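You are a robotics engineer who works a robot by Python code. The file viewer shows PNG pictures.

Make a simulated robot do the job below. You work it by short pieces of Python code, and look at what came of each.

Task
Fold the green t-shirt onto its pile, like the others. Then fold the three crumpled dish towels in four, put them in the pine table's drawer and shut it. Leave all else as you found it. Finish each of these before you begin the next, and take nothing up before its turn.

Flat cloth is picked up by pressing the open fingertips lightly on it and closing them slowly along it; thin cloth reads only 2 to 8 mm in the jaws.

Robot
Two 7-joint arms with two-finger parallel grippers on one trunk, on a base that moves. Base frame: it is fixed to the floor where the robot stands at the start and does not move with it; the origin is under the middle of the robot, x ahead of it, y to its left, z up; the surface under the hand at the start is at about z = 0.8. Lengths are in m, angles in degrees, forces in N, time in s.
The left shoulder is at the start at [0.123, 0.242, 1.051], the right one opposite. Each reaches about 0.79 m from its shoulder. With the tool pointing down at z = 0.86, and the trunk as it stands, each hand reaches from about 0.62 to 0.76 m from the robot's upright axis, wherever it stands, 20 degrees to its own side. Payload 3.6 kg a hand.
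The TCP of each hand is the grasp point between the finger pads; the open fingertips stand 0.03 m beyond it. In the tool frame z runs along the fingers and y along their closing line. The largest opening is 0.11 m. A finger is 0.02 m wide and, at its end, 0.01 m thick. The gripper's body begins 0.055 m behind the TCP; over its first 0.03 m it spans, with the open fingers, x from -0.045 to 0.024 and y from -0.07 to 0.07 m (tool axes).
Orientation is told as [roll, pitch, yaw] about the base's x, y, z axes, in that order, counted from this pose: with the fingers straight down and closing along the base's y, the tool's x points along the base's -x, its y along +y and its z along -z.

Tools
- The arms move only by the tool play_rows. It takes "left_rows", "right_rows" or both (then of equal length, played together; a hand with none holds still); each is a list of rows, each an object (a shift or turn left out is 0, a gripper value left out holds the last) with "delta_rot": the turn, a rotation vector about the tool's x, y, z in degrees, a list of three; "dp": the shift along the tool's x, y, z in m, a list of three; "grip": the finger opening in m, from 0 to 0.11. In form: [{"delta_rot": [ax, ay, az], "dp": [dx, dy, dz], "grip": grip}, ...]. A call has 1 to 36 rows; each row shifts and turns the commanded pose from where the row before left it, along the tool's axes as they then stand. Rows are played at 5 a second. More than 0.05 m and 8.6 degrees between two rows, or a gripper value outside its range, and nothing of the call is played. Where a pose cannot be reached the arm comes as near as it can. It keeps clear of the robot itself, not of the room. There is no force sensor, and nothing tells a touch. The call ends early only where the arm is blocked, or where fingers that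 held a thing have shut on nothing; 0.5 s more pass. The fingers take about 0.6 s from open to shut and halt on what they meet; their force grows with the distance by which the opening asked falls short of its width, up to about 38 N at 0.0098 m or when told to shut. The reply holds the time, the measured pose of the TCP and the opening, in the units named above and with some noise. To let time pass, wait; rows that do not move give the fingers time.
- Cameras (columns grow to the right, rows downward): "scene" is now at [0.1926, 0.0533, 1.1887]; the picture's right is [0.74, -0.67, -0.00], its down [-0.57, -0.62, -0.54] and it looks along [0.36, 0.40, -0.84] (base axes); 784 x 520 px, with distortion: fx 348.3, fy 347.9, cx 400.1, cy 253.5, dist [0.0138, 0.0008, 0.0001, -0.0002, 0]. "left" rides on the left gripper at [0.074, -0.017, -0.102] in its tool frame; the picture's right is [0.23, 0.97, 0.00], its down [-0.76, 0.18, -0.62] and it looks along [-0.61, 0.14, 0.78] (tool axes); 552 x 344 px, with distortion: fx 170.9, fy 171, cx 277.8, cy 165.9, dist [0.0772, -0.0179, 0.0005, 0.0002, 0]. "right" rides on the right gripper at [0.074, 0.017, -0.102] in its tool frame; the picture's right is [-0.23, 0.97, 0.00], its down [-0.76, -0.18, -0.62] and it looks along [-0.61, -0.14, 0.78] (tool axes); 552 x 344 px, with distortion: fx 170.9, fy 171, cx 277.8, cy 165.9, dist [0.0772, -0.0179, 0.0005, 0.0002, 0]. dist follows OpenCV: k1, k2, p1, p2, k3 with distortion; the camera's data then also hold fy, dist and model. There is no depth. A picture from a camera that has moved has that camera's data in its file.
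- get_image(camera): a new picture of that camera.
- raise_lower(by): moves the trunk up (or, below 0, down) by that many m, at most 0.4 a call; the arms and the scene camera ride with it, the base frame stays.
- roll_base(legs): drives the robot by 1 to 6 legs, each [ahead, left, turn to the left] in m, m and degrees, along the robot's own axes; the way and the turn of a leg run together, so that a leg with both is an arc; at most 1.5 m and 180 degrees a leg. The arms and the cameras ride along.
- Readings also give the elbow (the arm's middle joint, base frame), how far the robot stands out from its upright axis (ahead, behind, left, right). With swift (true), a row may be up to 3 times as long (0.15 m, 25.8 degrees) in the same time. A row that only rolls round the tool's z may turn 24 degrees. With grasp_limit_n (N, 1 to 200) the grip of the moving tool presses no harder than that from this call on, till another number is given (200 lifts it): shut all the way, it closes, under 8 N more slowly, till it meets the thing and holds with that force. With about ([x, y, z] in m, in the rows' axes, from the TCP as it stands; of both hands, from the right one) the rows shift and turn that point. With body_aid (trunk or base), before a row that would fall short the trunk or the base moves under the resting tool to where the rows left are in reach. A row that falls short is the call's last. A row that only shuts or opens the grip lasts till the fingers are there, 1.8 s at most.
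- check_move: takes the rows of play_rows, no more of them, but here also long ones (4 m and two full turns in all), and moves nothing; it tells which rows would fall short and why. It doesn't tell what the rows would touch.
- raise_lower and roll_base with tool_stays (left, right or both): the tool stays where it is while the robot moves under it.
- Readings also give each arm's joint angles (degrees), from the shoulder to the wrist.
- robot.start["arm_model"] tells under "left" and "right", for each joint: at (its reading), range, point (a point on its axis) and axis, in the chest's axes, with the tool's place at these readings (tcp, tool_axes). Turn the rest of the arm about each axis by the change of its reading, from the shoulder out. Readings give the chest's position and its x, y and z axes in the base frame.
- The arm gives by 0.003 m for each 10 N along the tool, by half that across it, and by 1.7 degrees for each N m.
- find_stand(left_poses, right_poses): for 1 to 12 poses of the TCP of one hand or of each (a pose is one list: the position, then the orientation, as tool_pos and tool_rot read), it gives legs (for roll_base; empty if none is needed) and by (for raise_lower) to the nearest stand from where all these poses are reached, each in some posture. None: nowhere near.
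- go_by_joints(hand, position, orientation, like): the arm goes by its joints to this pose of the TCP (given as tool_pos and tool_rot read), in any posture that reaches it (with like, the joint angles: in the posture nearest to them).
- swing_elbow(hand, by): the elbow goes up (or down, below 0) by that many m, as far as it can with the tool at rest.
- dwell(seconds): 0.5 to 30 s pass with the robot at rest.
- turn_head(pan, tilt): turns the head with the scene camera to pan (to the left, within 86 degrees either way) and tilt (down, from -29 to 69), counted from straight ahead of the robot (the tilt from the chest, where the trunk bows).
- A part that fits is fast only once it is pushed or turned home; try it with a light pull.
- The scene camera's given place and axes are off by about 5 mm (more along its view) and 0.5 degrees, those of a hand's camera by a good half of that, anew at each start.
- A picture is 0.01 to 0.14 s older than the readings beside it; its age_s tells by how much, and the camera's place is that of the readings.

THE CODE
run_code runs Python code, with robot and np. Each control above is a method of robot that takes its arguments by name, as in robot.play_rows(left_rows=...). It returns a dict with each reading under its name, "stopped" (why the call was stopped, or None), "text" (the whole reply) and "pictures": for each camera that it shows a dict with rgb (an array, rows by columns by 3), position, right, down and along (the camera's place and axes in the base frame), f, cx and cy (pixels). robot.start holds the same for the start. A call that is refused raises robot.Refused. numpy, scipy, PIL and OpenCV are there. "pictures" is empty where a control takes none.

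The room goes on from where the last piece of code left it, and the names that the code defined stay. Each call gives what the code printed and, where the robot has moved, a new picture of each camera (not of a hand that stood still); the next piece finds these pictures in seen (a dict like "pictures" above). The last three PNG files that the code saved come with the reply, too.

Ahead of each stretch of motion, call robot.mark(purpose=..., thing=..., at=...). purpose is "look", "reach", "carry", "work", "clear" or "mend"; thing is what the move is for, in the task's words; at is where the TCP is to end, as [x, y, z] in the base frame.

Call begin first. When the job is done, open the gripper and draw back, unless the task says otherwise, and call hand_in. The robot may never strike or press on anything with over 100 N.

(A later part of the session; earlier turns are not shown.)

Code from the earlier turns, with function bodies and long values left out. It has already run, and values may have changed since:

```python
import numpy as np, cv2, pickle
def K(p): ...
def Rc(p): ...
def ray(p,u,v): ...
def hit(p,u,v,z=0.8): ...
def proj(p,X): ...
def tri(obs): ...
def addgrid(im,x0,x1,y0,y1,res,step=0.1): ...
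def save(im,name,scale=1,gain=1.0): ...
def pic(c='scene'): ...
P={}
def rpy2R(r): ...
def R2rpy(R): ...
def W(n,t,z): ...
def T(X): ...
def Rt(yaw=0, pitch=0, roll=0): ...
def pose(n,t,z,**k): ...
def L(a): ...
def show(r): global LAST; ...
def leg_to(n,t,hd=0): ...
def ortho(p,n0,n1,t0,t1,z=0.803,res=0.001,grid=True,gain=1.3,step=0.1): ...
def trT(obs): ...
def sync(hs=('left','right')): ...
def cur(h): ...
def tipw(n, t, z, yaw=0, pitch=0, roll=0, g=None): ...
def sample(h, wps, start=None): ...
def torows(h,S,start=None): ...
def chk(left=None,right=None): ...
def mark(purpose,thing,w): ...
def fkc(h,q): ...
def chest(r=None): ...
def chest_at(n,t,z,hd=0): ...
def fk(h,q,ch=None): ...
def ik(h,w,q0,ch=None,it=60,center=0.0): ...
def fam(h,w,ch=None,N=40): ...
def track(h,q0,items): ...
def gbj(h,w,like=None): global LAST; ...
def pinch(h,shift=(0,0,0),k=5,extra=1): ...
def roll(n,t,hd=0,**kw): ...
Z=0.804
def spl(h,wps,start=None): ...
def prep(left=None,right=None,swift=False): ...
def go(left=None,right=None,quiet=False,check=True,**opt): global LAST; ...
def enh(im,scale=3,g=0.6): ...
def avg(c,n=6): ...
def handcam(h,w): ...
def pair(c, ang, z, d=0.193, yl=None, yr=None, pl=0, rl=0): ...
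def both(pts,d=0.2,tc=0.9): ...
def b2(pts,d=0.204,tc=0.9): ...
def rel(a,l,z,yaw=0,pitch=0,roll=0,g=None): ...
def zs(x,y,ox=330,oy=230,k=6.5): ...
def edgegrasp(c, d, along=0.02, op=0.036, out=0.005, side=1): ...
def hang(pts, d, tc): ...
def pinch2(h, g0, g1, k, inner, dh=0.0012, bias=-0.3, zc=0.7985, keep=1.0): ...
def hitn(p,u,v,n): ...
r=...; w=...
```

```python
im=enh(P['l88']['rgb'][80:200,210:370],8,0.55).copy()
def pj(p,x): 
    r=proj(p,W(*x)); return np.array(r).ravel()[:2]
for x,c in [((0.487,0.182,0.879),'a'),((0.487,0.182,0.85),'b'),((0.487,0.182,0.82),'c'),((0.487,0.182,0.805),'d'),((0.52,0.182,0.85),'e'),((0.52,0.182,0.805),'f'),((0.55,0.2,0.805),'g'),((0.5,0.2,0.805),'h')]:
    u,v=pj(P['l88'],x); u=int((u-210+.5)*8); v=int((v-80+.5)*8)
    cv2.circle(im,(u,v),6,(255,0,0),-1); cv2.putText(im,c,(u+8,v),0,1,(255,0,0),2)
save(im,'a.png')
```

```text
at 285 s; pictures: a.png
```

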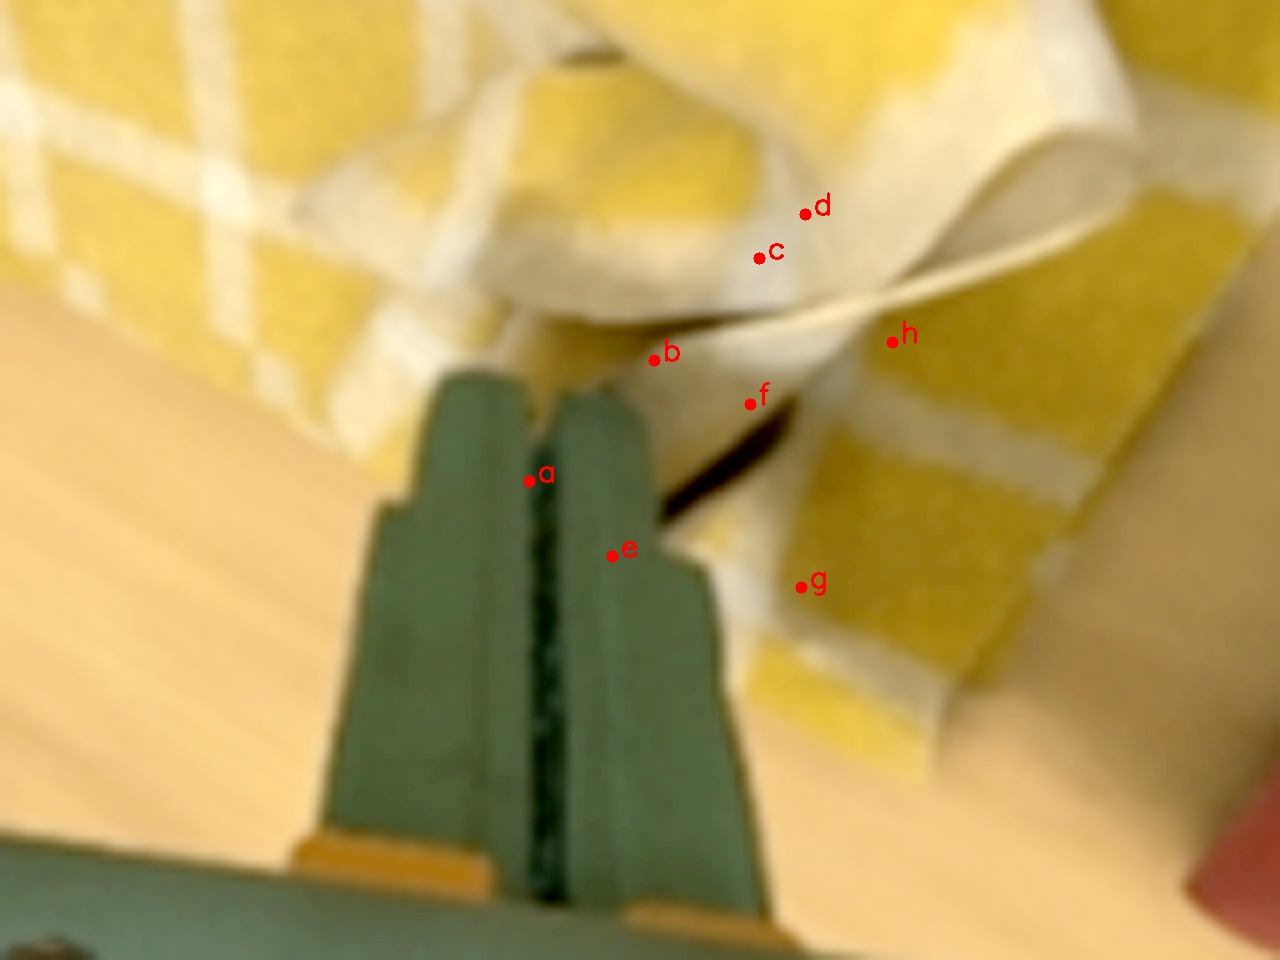

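```python
w=tipw(0.512,0.186,Z+0.128,0,18,-45,0)
mark('mend','yellow dish towel',w)
r=go(left=[(4,w)])
P['l89']=avg('left',6); P['s89']=avg('scene',6)
save(enh(P['l89']['rgb'][40:220,170:410],5,0.7),'a.png')
save(enh(P['s89']['rgb'][270:400,130:330],7,0.7),'c.png')
```

```text
left ntz [0.5048 0.2084 0.9511] ypr [ -0.1  18.  -45. ] open 0.001 q [57.6, 64.7, -67.2, 75.1, 147.5, -71.2, 0.7] elb [0.1855 0.3575 1.162 ]
right ntz [ 0.4339 -0.4948  1.0497] ypr [50.  -0.1 -0.1] open 0.0355 q [78.9, 65.4, -71.2, 109.9, 124.4, -117.9, 32.7] elb [ 0.204  -0.6683  1.2141]
t 286.7 base nt [-0.0004 -0.1541] hd -0.0 chest [ 0.0342 -0.1545  1.251 ] bow 5.5 travel [-0.365, 0.398] out [0.54, 0.32, 0.58, 0.58] stopped None
left 4 rows, meas-cmd [-0.7  1.2 -1.1]
at 287 s; pictures: scene, left, a.png, c.png
```

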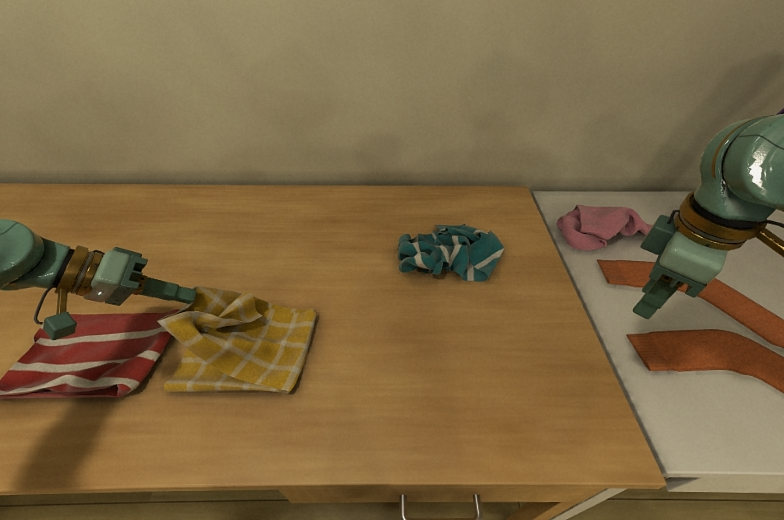

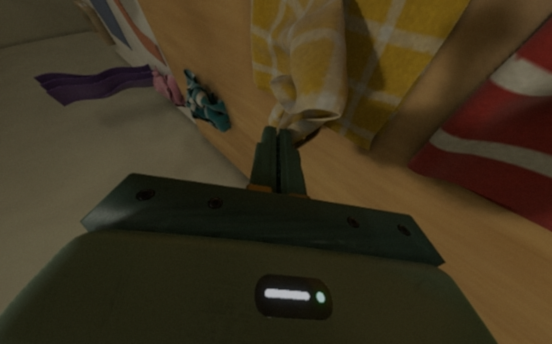

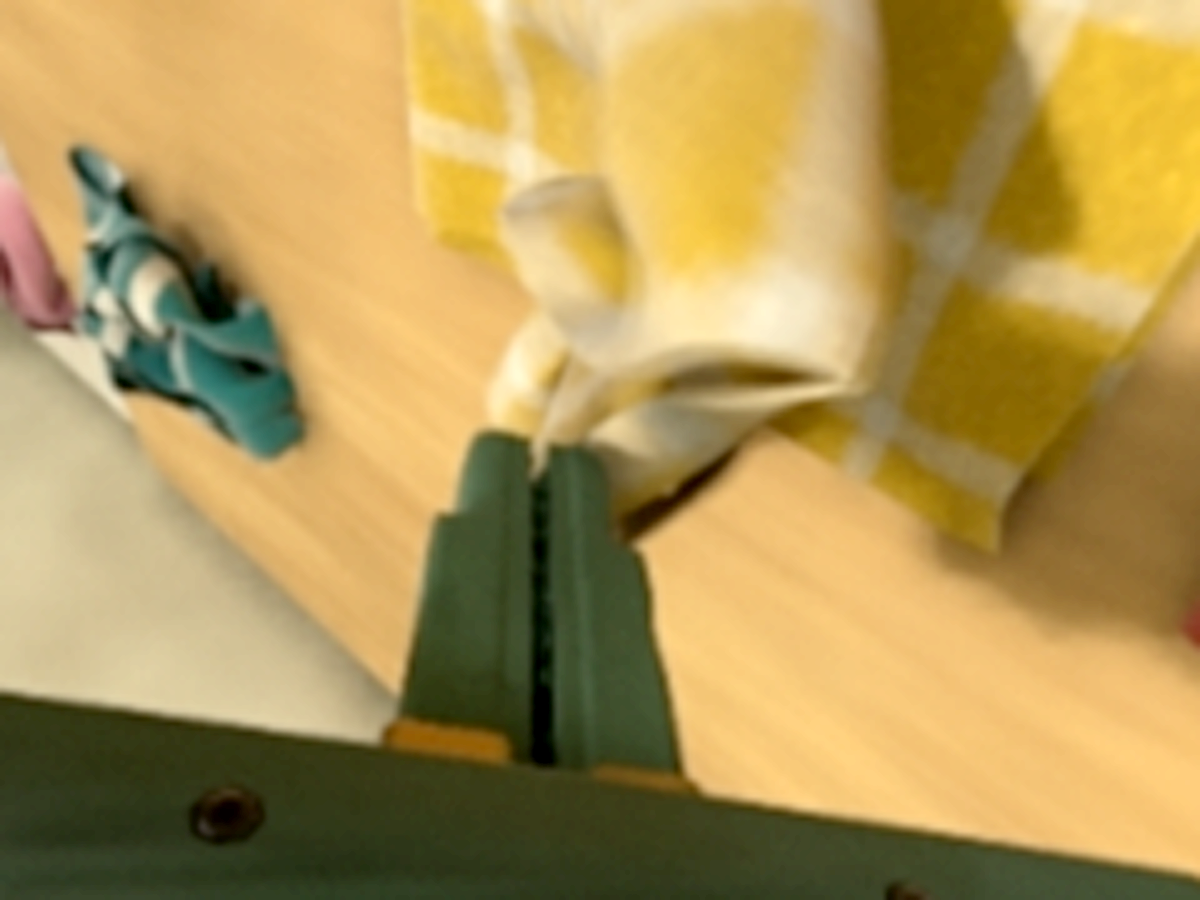

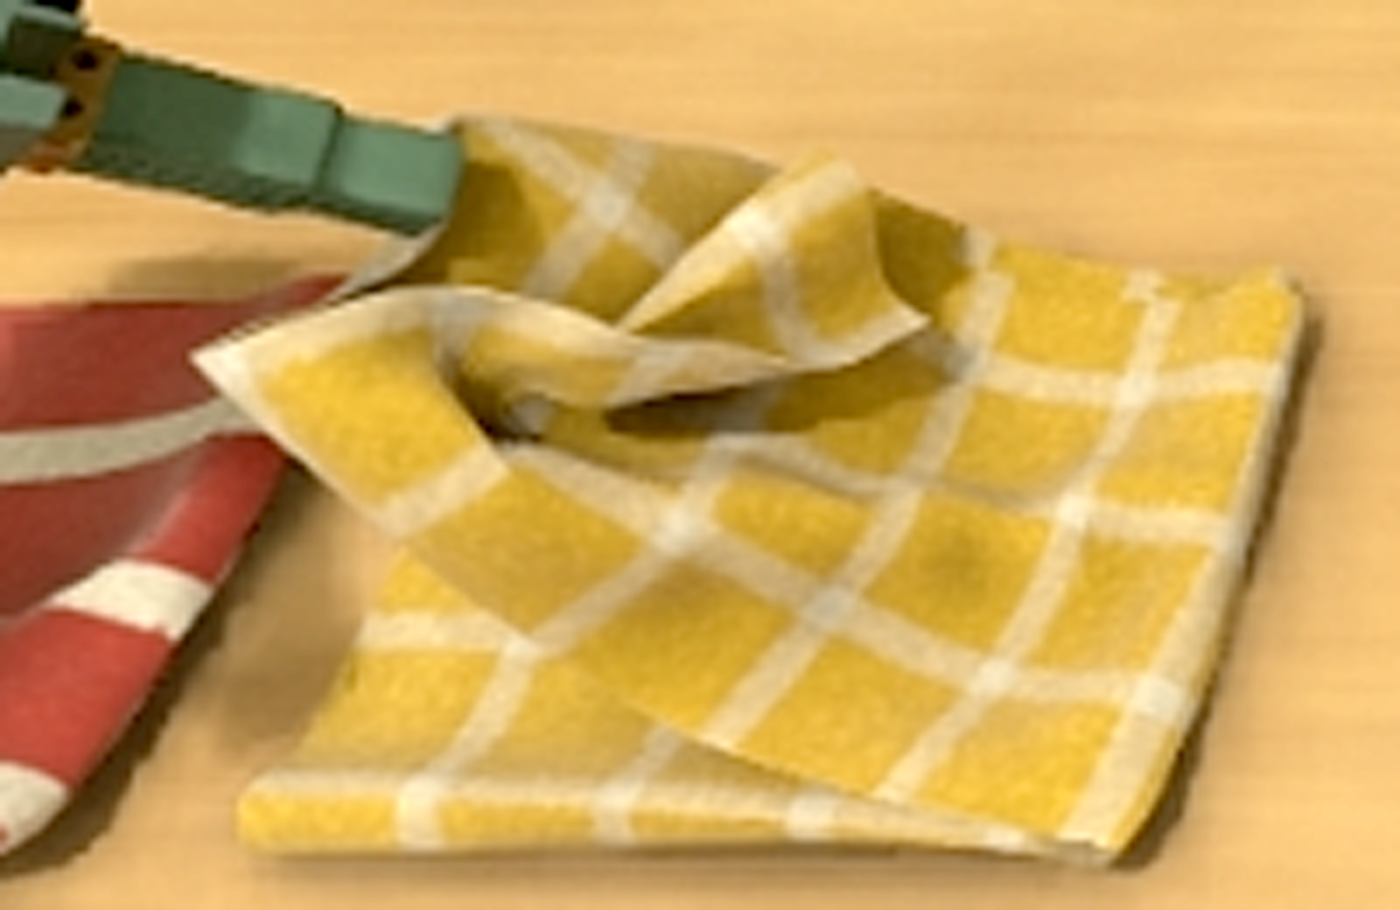

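```python
w=tipw(0.482,0.228,Z+0.022,8,12,-34,0)
mark('mend','yellow dish towel',w)
r=go(left=[(3,tipw(0.548,0.198,Z+0.098,8,22,-42,0)),(2,tipw(0.549,0.208,Z+0.07,10,22,-40,0)),(3,tipw(0.515,0.224,Z+0.042,10,17,-37,0)),(3,w)])
P['l90']=avg('left',6); P['s90']=avg('scene',6)
save(enh(P['l90']['rgb'][20:220,150:410],5,0.7),'a.png')
save(enh(P['s90']['rgb'][280:410,130:330],7,0.7),'c.png')
```

```text
left ntz [0.4736 0.2446 0.8494] ypr [  8.   12.2 -34.3] open 0.001 q [49.2, 64.5, -70.6, 73.6, 133.6, -56.5, 4.1] elb [0.1711 0.3571 1.1409]
right ntz [ 0.4337 -0.4949  1.0499] ypr [50.  -0.1 -0.1] open 0.0355 q [78.9, 65.3, -71.2, 109.9, 124.4, -117.9, 32.7] elb [ 0.204  -0.6683  1.2141]
t 290.0 base nt [-0.0004 -0.1541] hd -0.0 chest [ 0.0338 -0.1546  1.251 ] bow 5.5 travel [-0.365, 0.398] out [0.5, 0.32, 0.58, 0.58] stopped None
left 11 rows, meas-cmd [-0.9  0.7 -0.9]
at 290 s; pictures: scene, left, a.png, c.png
```

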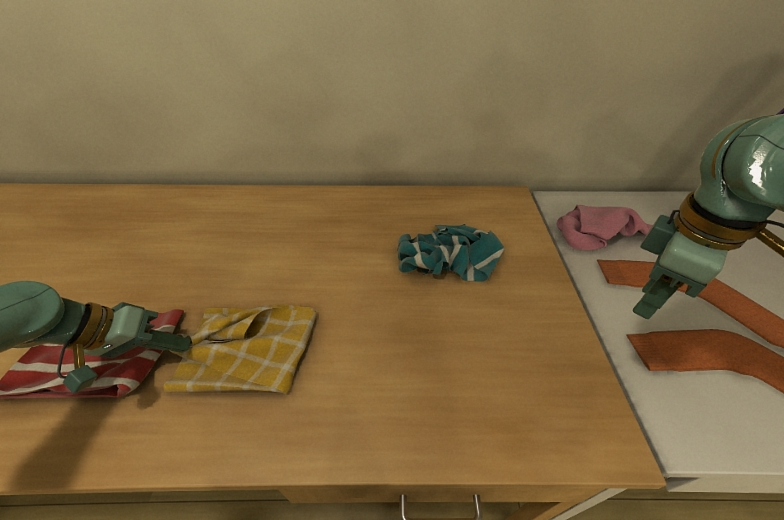

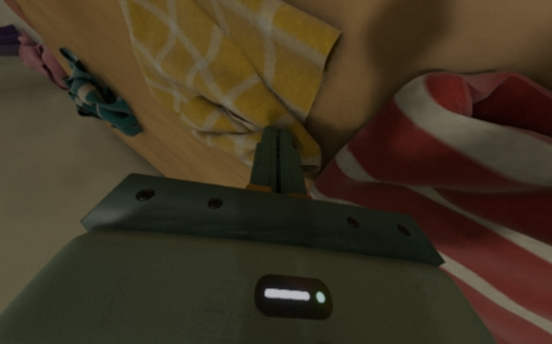

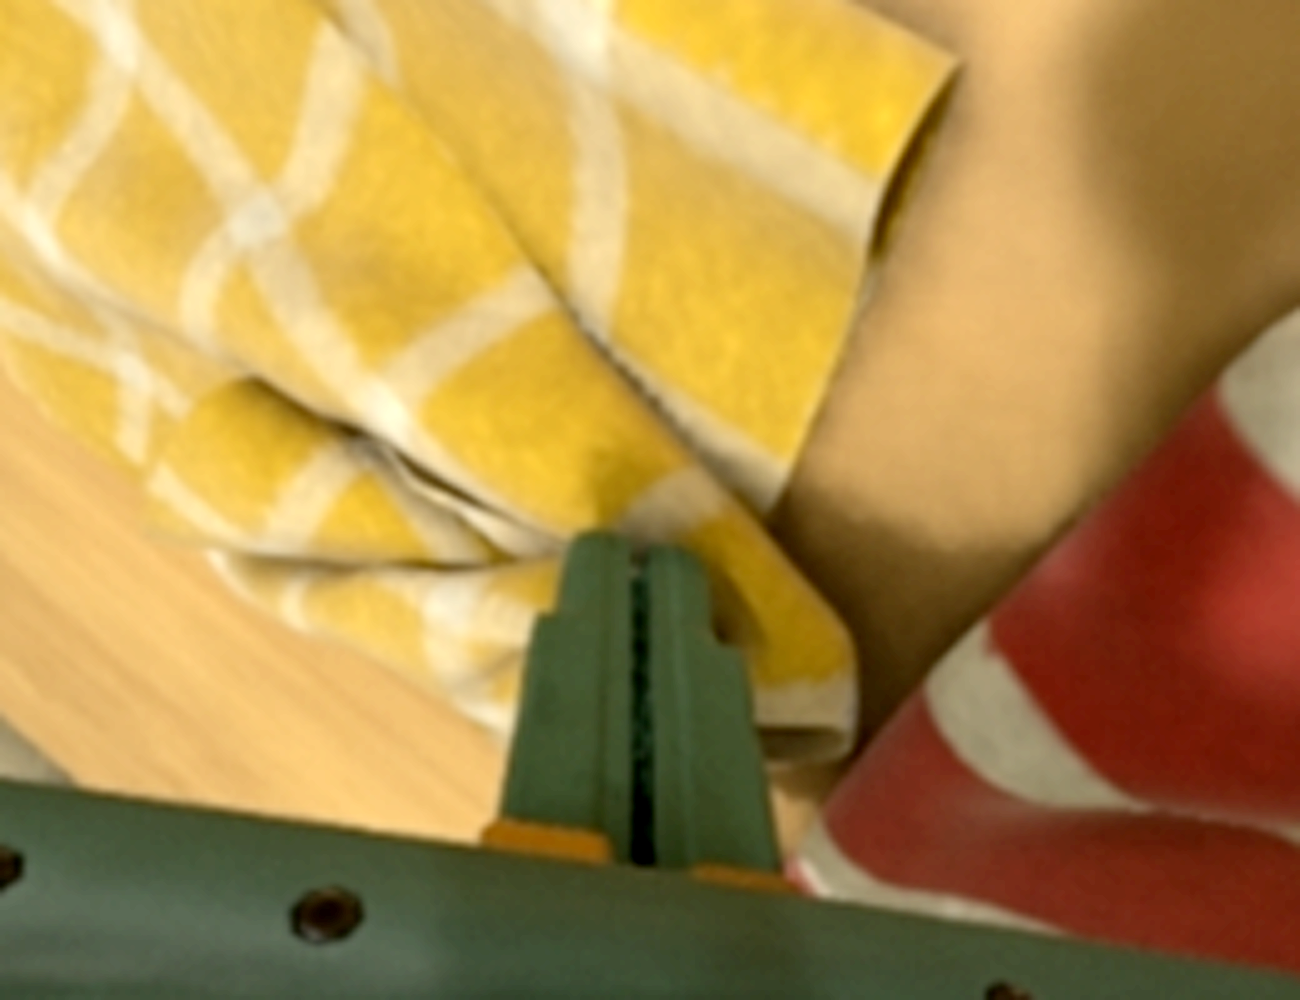

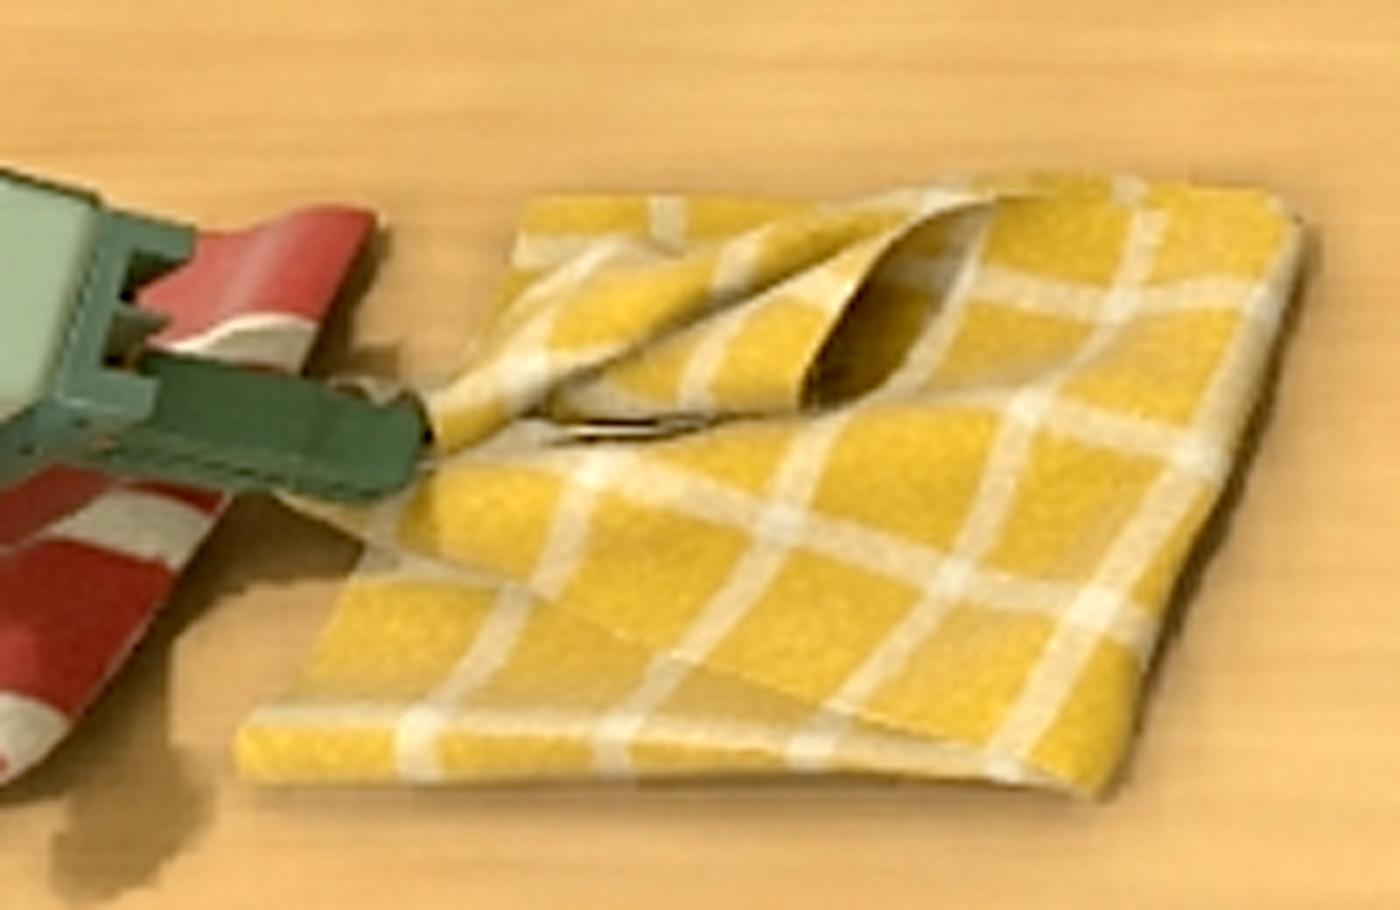

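```python
g,yw,w_=edgegrasp((0.573,0.243),(0,-1),0.018,0.036,0.005,-1); print(g,yw)
w=tipw(g[0],g[1],0.86,yw,0,0,0.036)
mark('mend','yellow dish towel',w)
r=go(left=[(4,tipw(0.465,0.135,Z+0.05,0,5,-15,0)),(2,tipw(0.465,0.13,Z+0.065,-8,3,-8,0.03)),(5,tipw(0.52,0.18,Z+0.11,-50,0,0,0.036)),(5,w)])
P['l91']=avg('left',5); P['s91']=avg('scene',4)
save(enh(P['l91']['rgb'][0:240,120:440],4,0.8),'a.png')
save(ortho(P['l91'],0.48,0.62,0.14,0.30,0.805,0.0002,step=0.02,gain=1.8),'b.png')
save(enh(P['s91']['rgb'][280:410,130:330],6,0.7),'c.png')
```

```text
[0.56  0.225] -90.0
left ntz [0.559  0.2253 0.8888] ypr [-90.    0.3  -0.1] open 0.0343 q [72.1, 42.8, -80.3, 59.1, 105.5, -90.4, -47.0] elb [0.2845 0.2776 1.1561]
right ntz [ 0.4337 -0.495   1.0499] ypr [50.  -0.1 -0.1] open 0.0355 q [78.9, 65.3, -71.2, 109.9, 124.4, -117.9, 32.7] elb [ 0.204  -0.6683  1.2141]
t 294.2 base nt [-0.0004 -0.1541] hd -0.0 chest [ 0.0339 -0.1549  1.2514] bow 5.5 travel [-0.365, 0.398] out [0.62, 0.32, 0.5, 0.58] stopped None
left 17 rows, meas-cmd [-1.   0.3 -1.2]
at 294 s; pictures: scene, left, a.png, b.png, c.png
```

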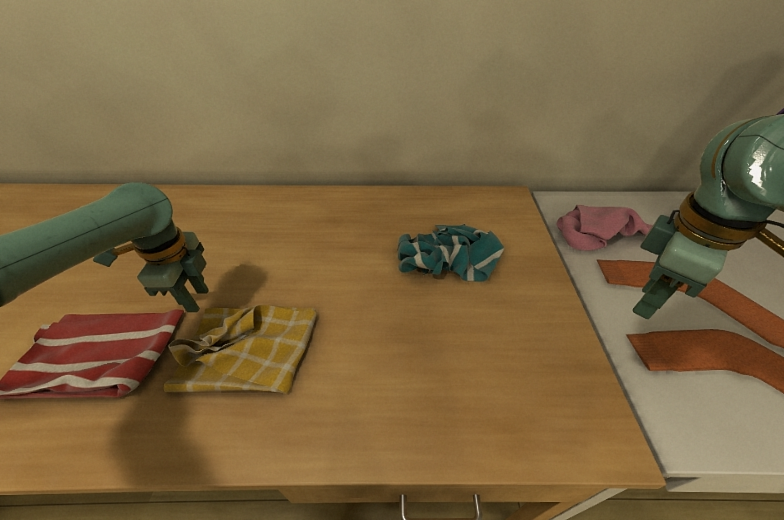

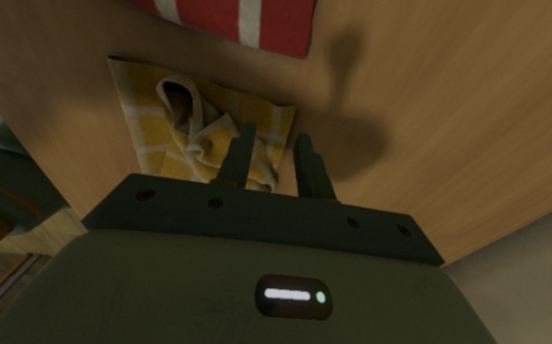

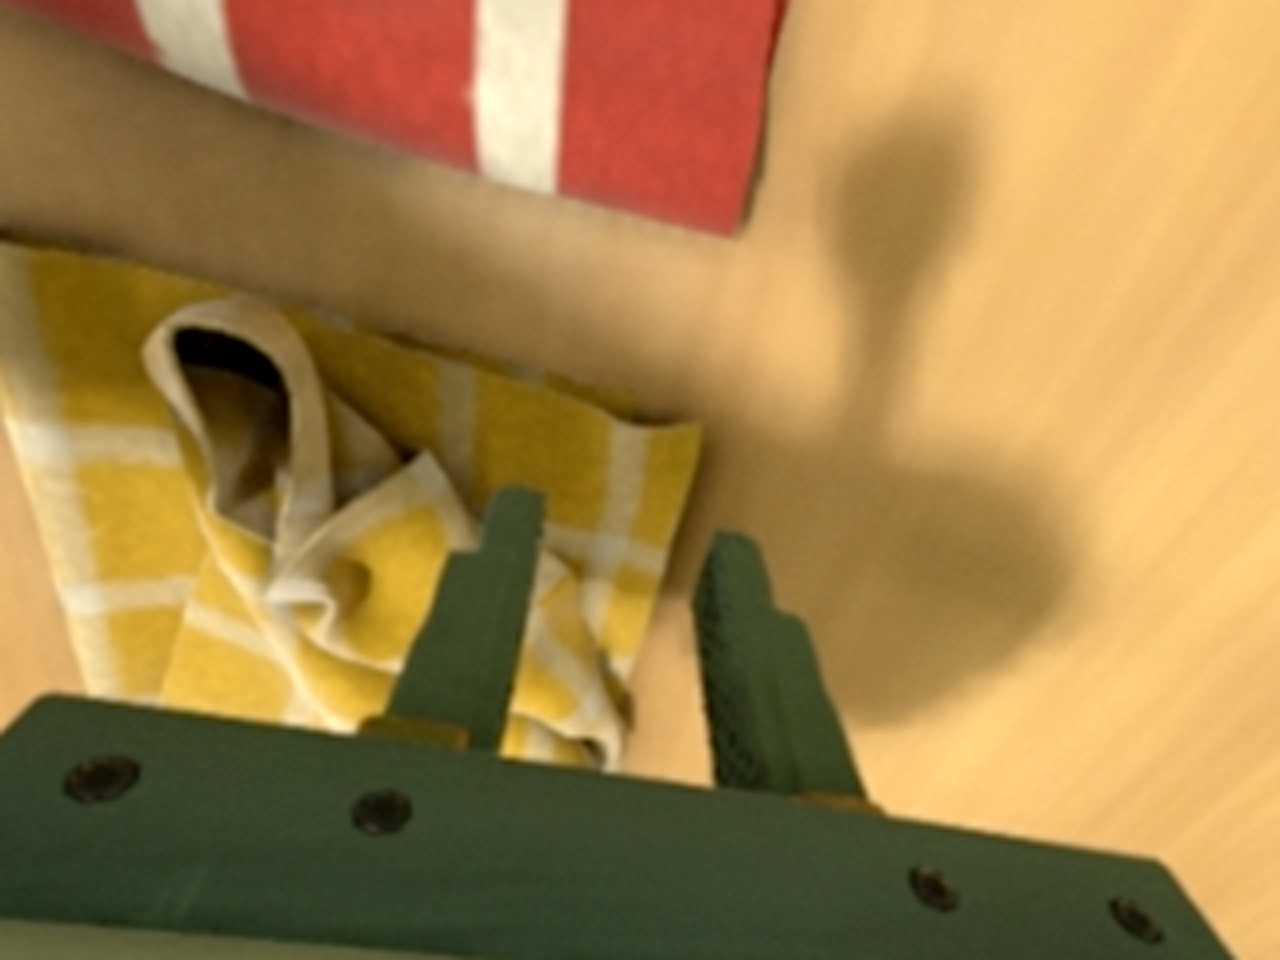

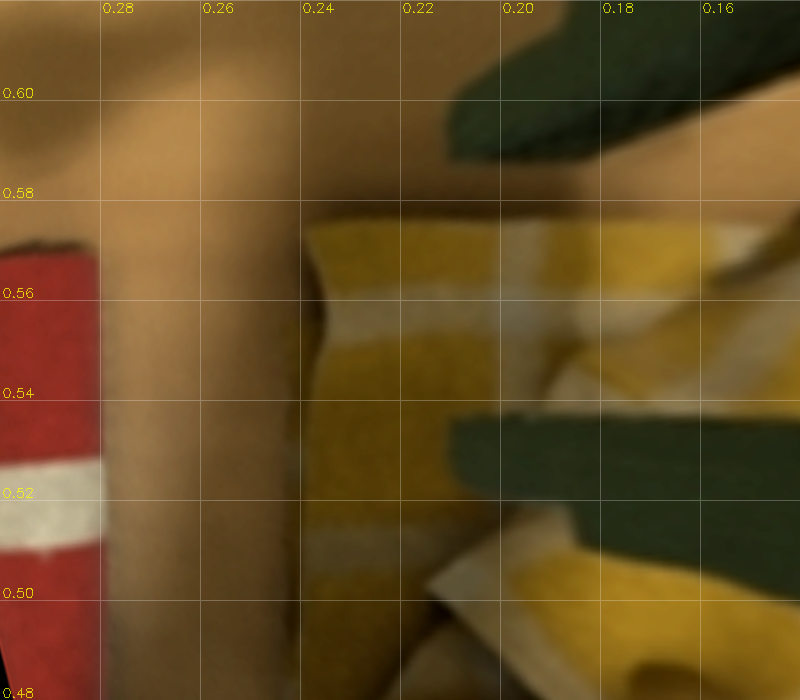

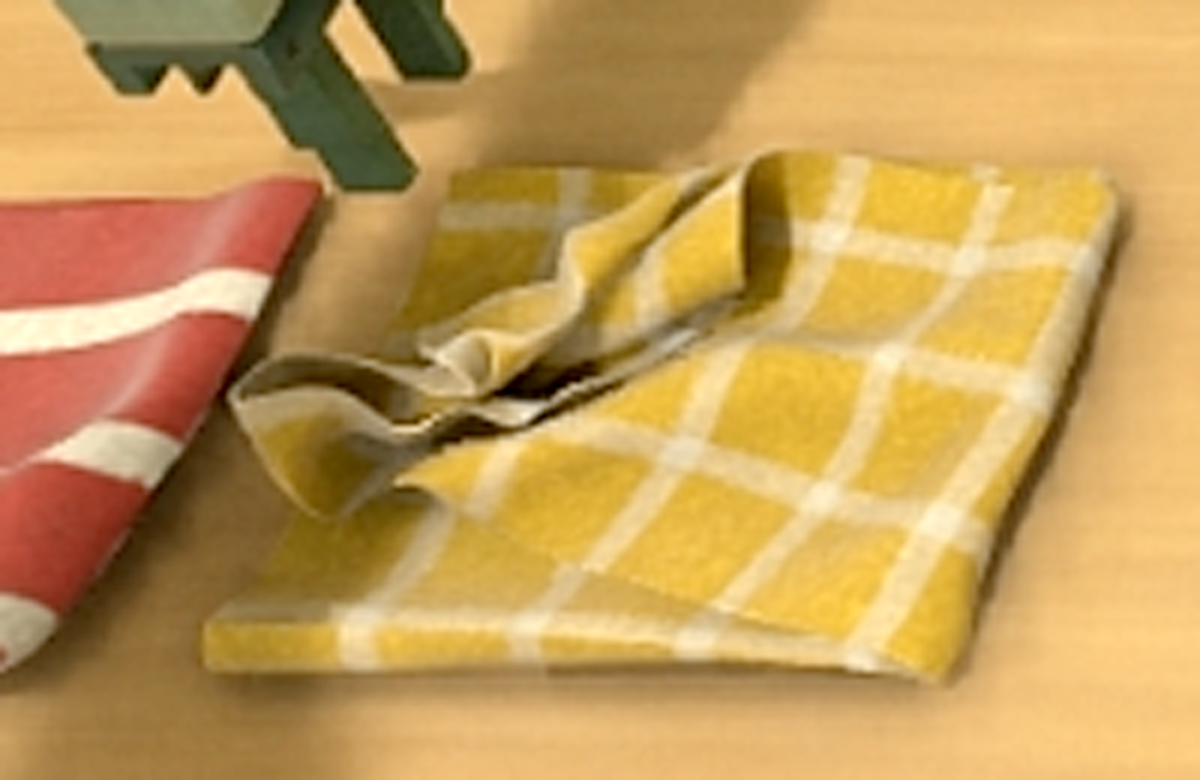

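```python
op=0.029
w=tipw(0.5685,0.222,0.7995,-90,0,-0.5,op)
mark('mend','yellow dish towel',w)
r=go(left=[(3,tipw(0.5685,0.222,0.814,-90,0,-0.5,op)),(2,w)])
P['l92']=avg('left',2)
S=pinch2('left',op,0.0,5,-1,dh=0.0005,bias=0.3,zc=0.799,keep=0.8); S=np.vstack([S,S[-1:]])
r=go(left=S,quiet=True); print(r['left_opening'])
if r['left_opening']>0.0007:
    w=tipw(0.545,0.212,0.875,-90,0,0,0)
    r=go(left=[(3,w)])
P['l93']=avg('left',3); P['s93']=avg('scene',3)
save(enh(P['l92']['rgb'][0:240,120:440],3,0.8),'a.png')
save(enh(P['l93']['rgb'][0:240,120:440],3,0.8),'b.png')
save(enh(P['s93']['rgb'][260:410,130:330],6,0.7),'c.png')
```

```text
left ntz [0.568  0.2226 0.8317] ypr [-89.9  -0.   -0.4] open 0.0304 q [67.6, 33.7, -78.9, 42.6, 101.8, -83.5, -57.0] elb [0.3    0.2361 1.126 ]
right ntz [ 0.4329 -0.4953  1.0501] ypr [50.  -0.  -0.1] open 0.0355 q [78.8, 65.3, -71.2, 109.8, 124.3, -117.9, 32.7] elb [ 0.204  -0.6683  1.2141]
t 295.6 base nt [-0.0005 -0.1541] hd -0.0 chest [ 0.0329 -0.1553  1.2516] bow 5.5 travel [-0.365, 0.398] out [0.63, 0.32, 0.48, 0.59] stopped None
left 5 rows, meas-cmd [-0.8  0.6  2.2]
0.0019
left ntz [0.5443 0.213  0.9045] ypr [-89.9  -0.   -0.2] open 0.0019 q [73.4, 46.4, -81.6, 68.5, 106.3, -92.5, -40.1] elb [0.2749 0.2925 1.1639]
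right ntz [ 0.4341 -0.4947  1.0499] ypr [50.  -0.1 -0.1] open 0.0355 q [79.0, 65.4, -71.2, 109.9, 124.5, -118.1, 32.8] elb [ 0.2037 -0.6695  1.2139]
t 298.2 base nt [-0.0004 -0.1541] hd -0.0 chest [ 0.0343 -0.1546  1.2505] bow 5.6 travel [-0.365, 0.398] out [0.6, 0.32, 0.52, 0.58] stopped None
left 3 rows, meas-cmd [-0.7  1.  -0.5]
at 298 s; pictures: scene, left, a.png, b.png, c.png
```

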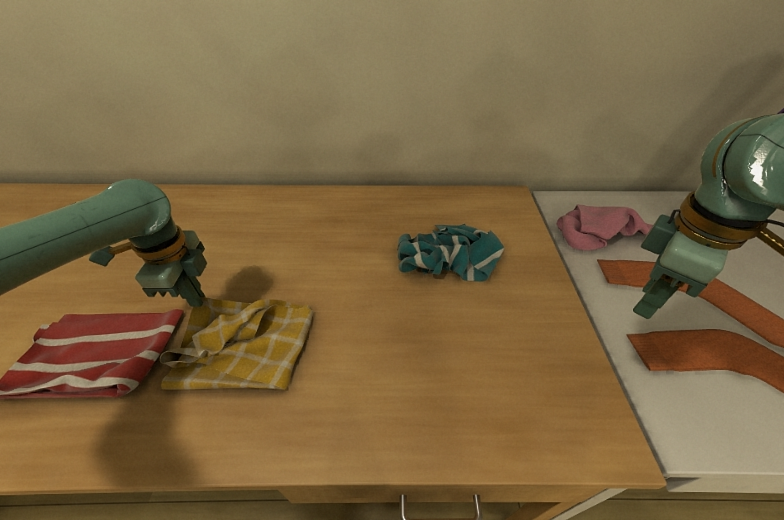

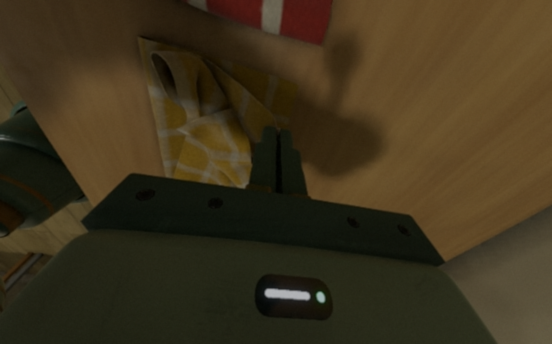

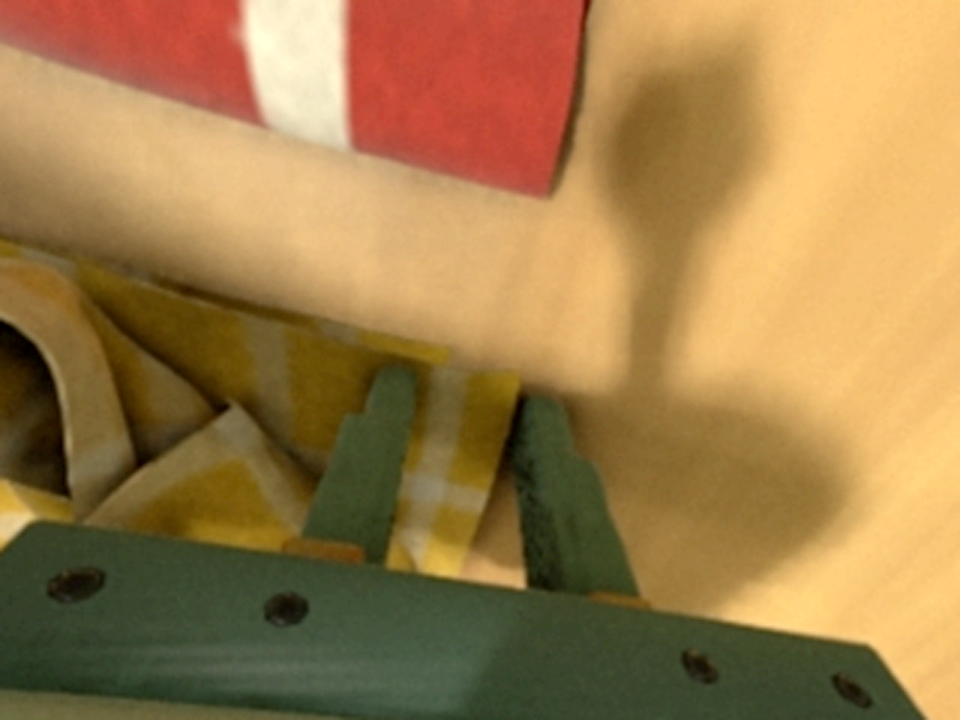

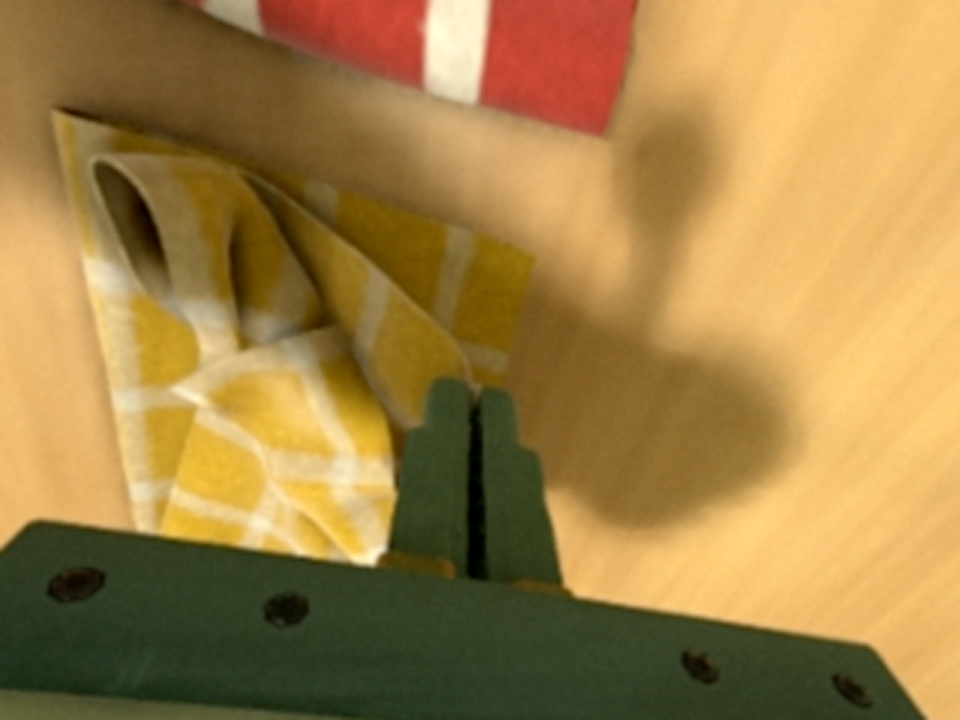

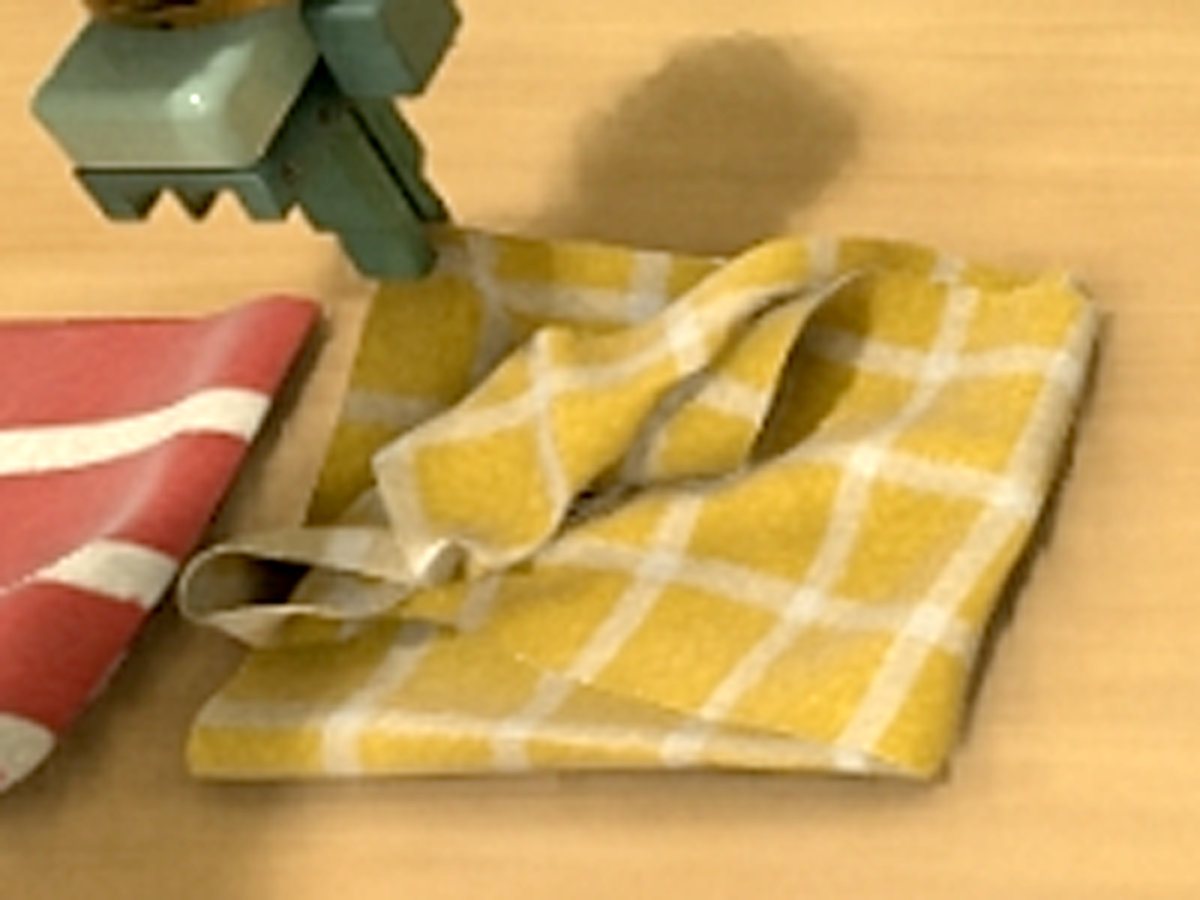

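```python
w=tipw(0.48,0.02,1.25,-90,0,0,0)
mark('mend','yellow dish towel',w)
r=go(left=[(4,tipw(0.51,0.15,1.04,-90,0,0,0)),(4,tipw(0.485,0.085,1.19,-90,0,0,0)),(3,w)])
P['s94']=avg('scene',3); P['l94']=avg('left',3)
save(enh(P['s94']['rgb'][90:440,130:460],3,0.8),'a.png')
save(enh(P['l94']['rgb'][0:170,190:380],5,0.8),'b.png')
```

```text
left ntz [0.479  0.0208 1.28  ] ypr [-89.9  -0.1   0.1] open 0.0019 q [124.8, 32.6, -92.6, 84.7, 162.6, -133.0, 13.9] elb [0.2977 0.2306 1.3837]
right ntz [ 0.4339 -0.4951  1.0497] ypr [50.  -0.1 -0.1] open 0.0355 q [79.0, 65.4, -71.2, 109.9, 124.5, -118.1, 32.8] elb [ 0.2039 -0.6684  1.2141]
t 301.0 base nt [-0.0004 -0.1541] hd -0.0 chest [ 0.0342 -0.1551  1.2505] bow 5.6 travel [-0.365, 0.398] out [0.54, 0.32, 0.45, 0.58] stopped None
left 11 rows, meas-cmd [-1.   0.8  0. ]
at 301 s; pictures: scene, left, a.png, b.png
```

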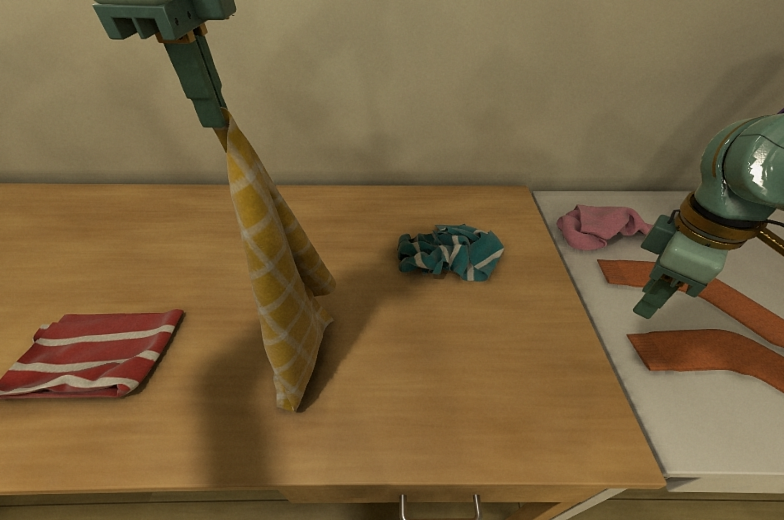

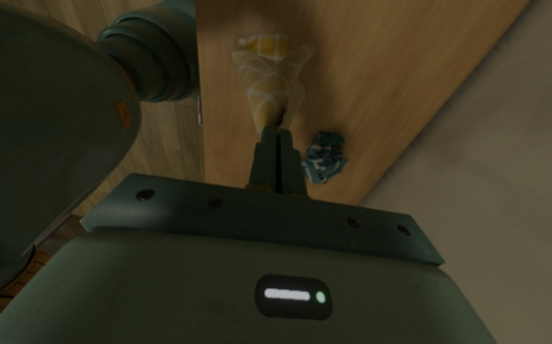

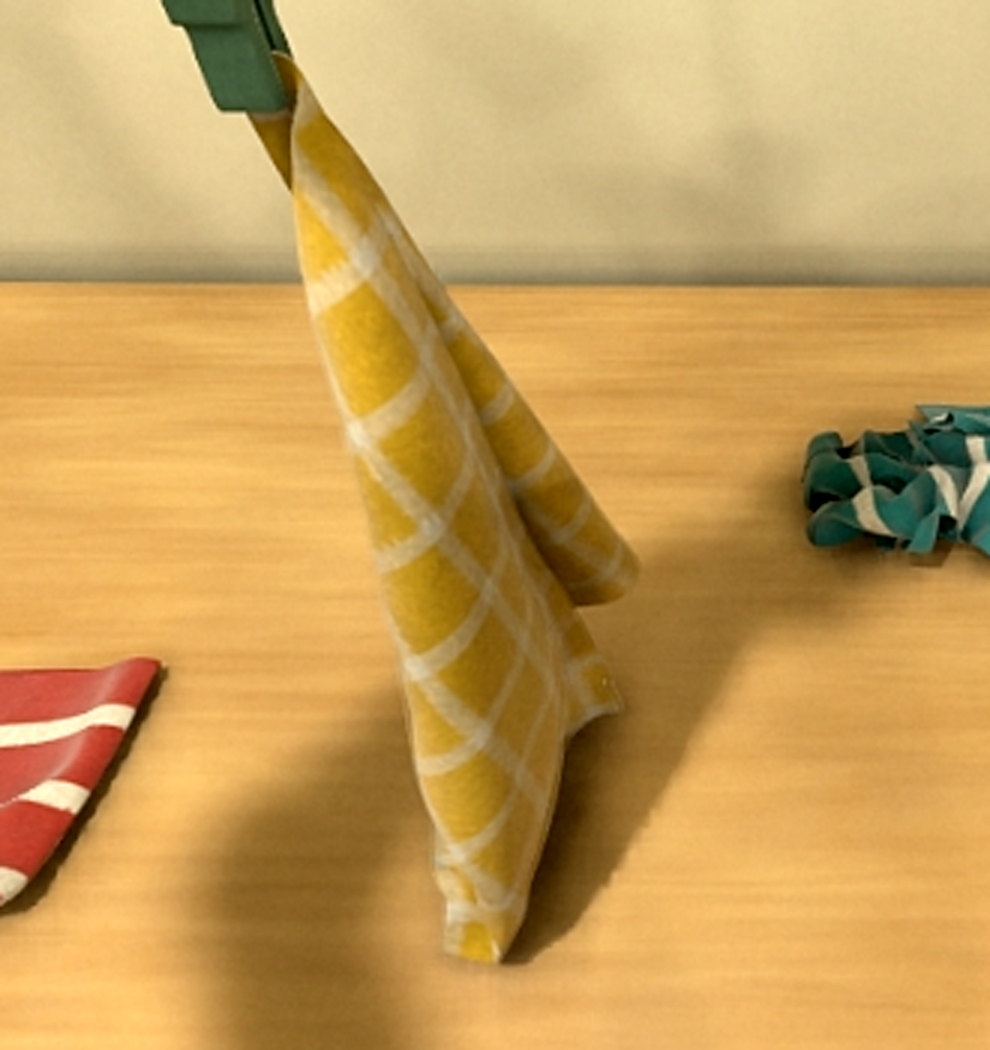

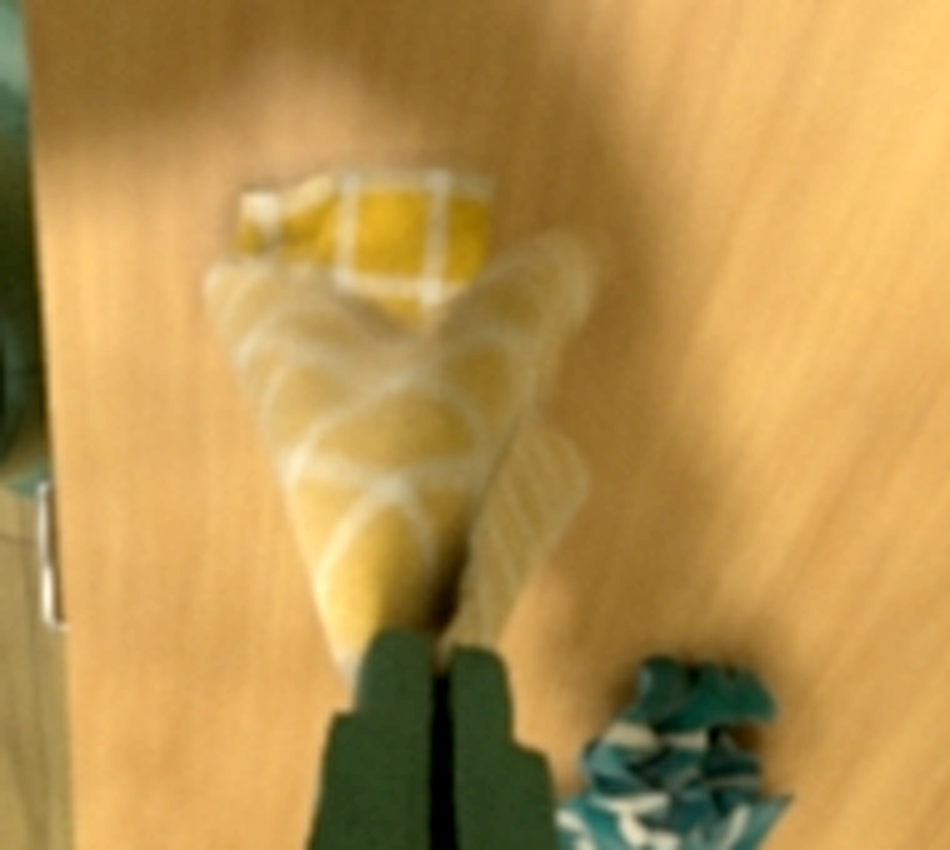

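```python
P['s94']=avg('scene',8); P['l94']=avg('left',8); P['r94']=avg('right',6)
save(enh(P['s94']['rgb'][95:260,195:335],8,0.7),'a.png')
save(enh(P['s94']['rgb'][250:420,235:375],8,0.7),'b.png')
save(enh(P['r94']['rgb'][100:344,330:552],5,0.7),'c.png')
print(T(hit(P['s94'],337,327,0.804)),T(hit(P['s94'],296,410,0.804)),T(hit(P['l94'],190+490/5,175/5,0.804)),T(hit(P['l94'],190+243/5,195/5,0.804)))
```

```text
[ 0.5309 -0.0282  0.804 ] [0.3683 0.0198 0.804 ] [0.4927 0.0811 0.804 ] [0.3674 0.0426 0.804 ]
at 304 s; pictures: a.png, b.png, c.png
```

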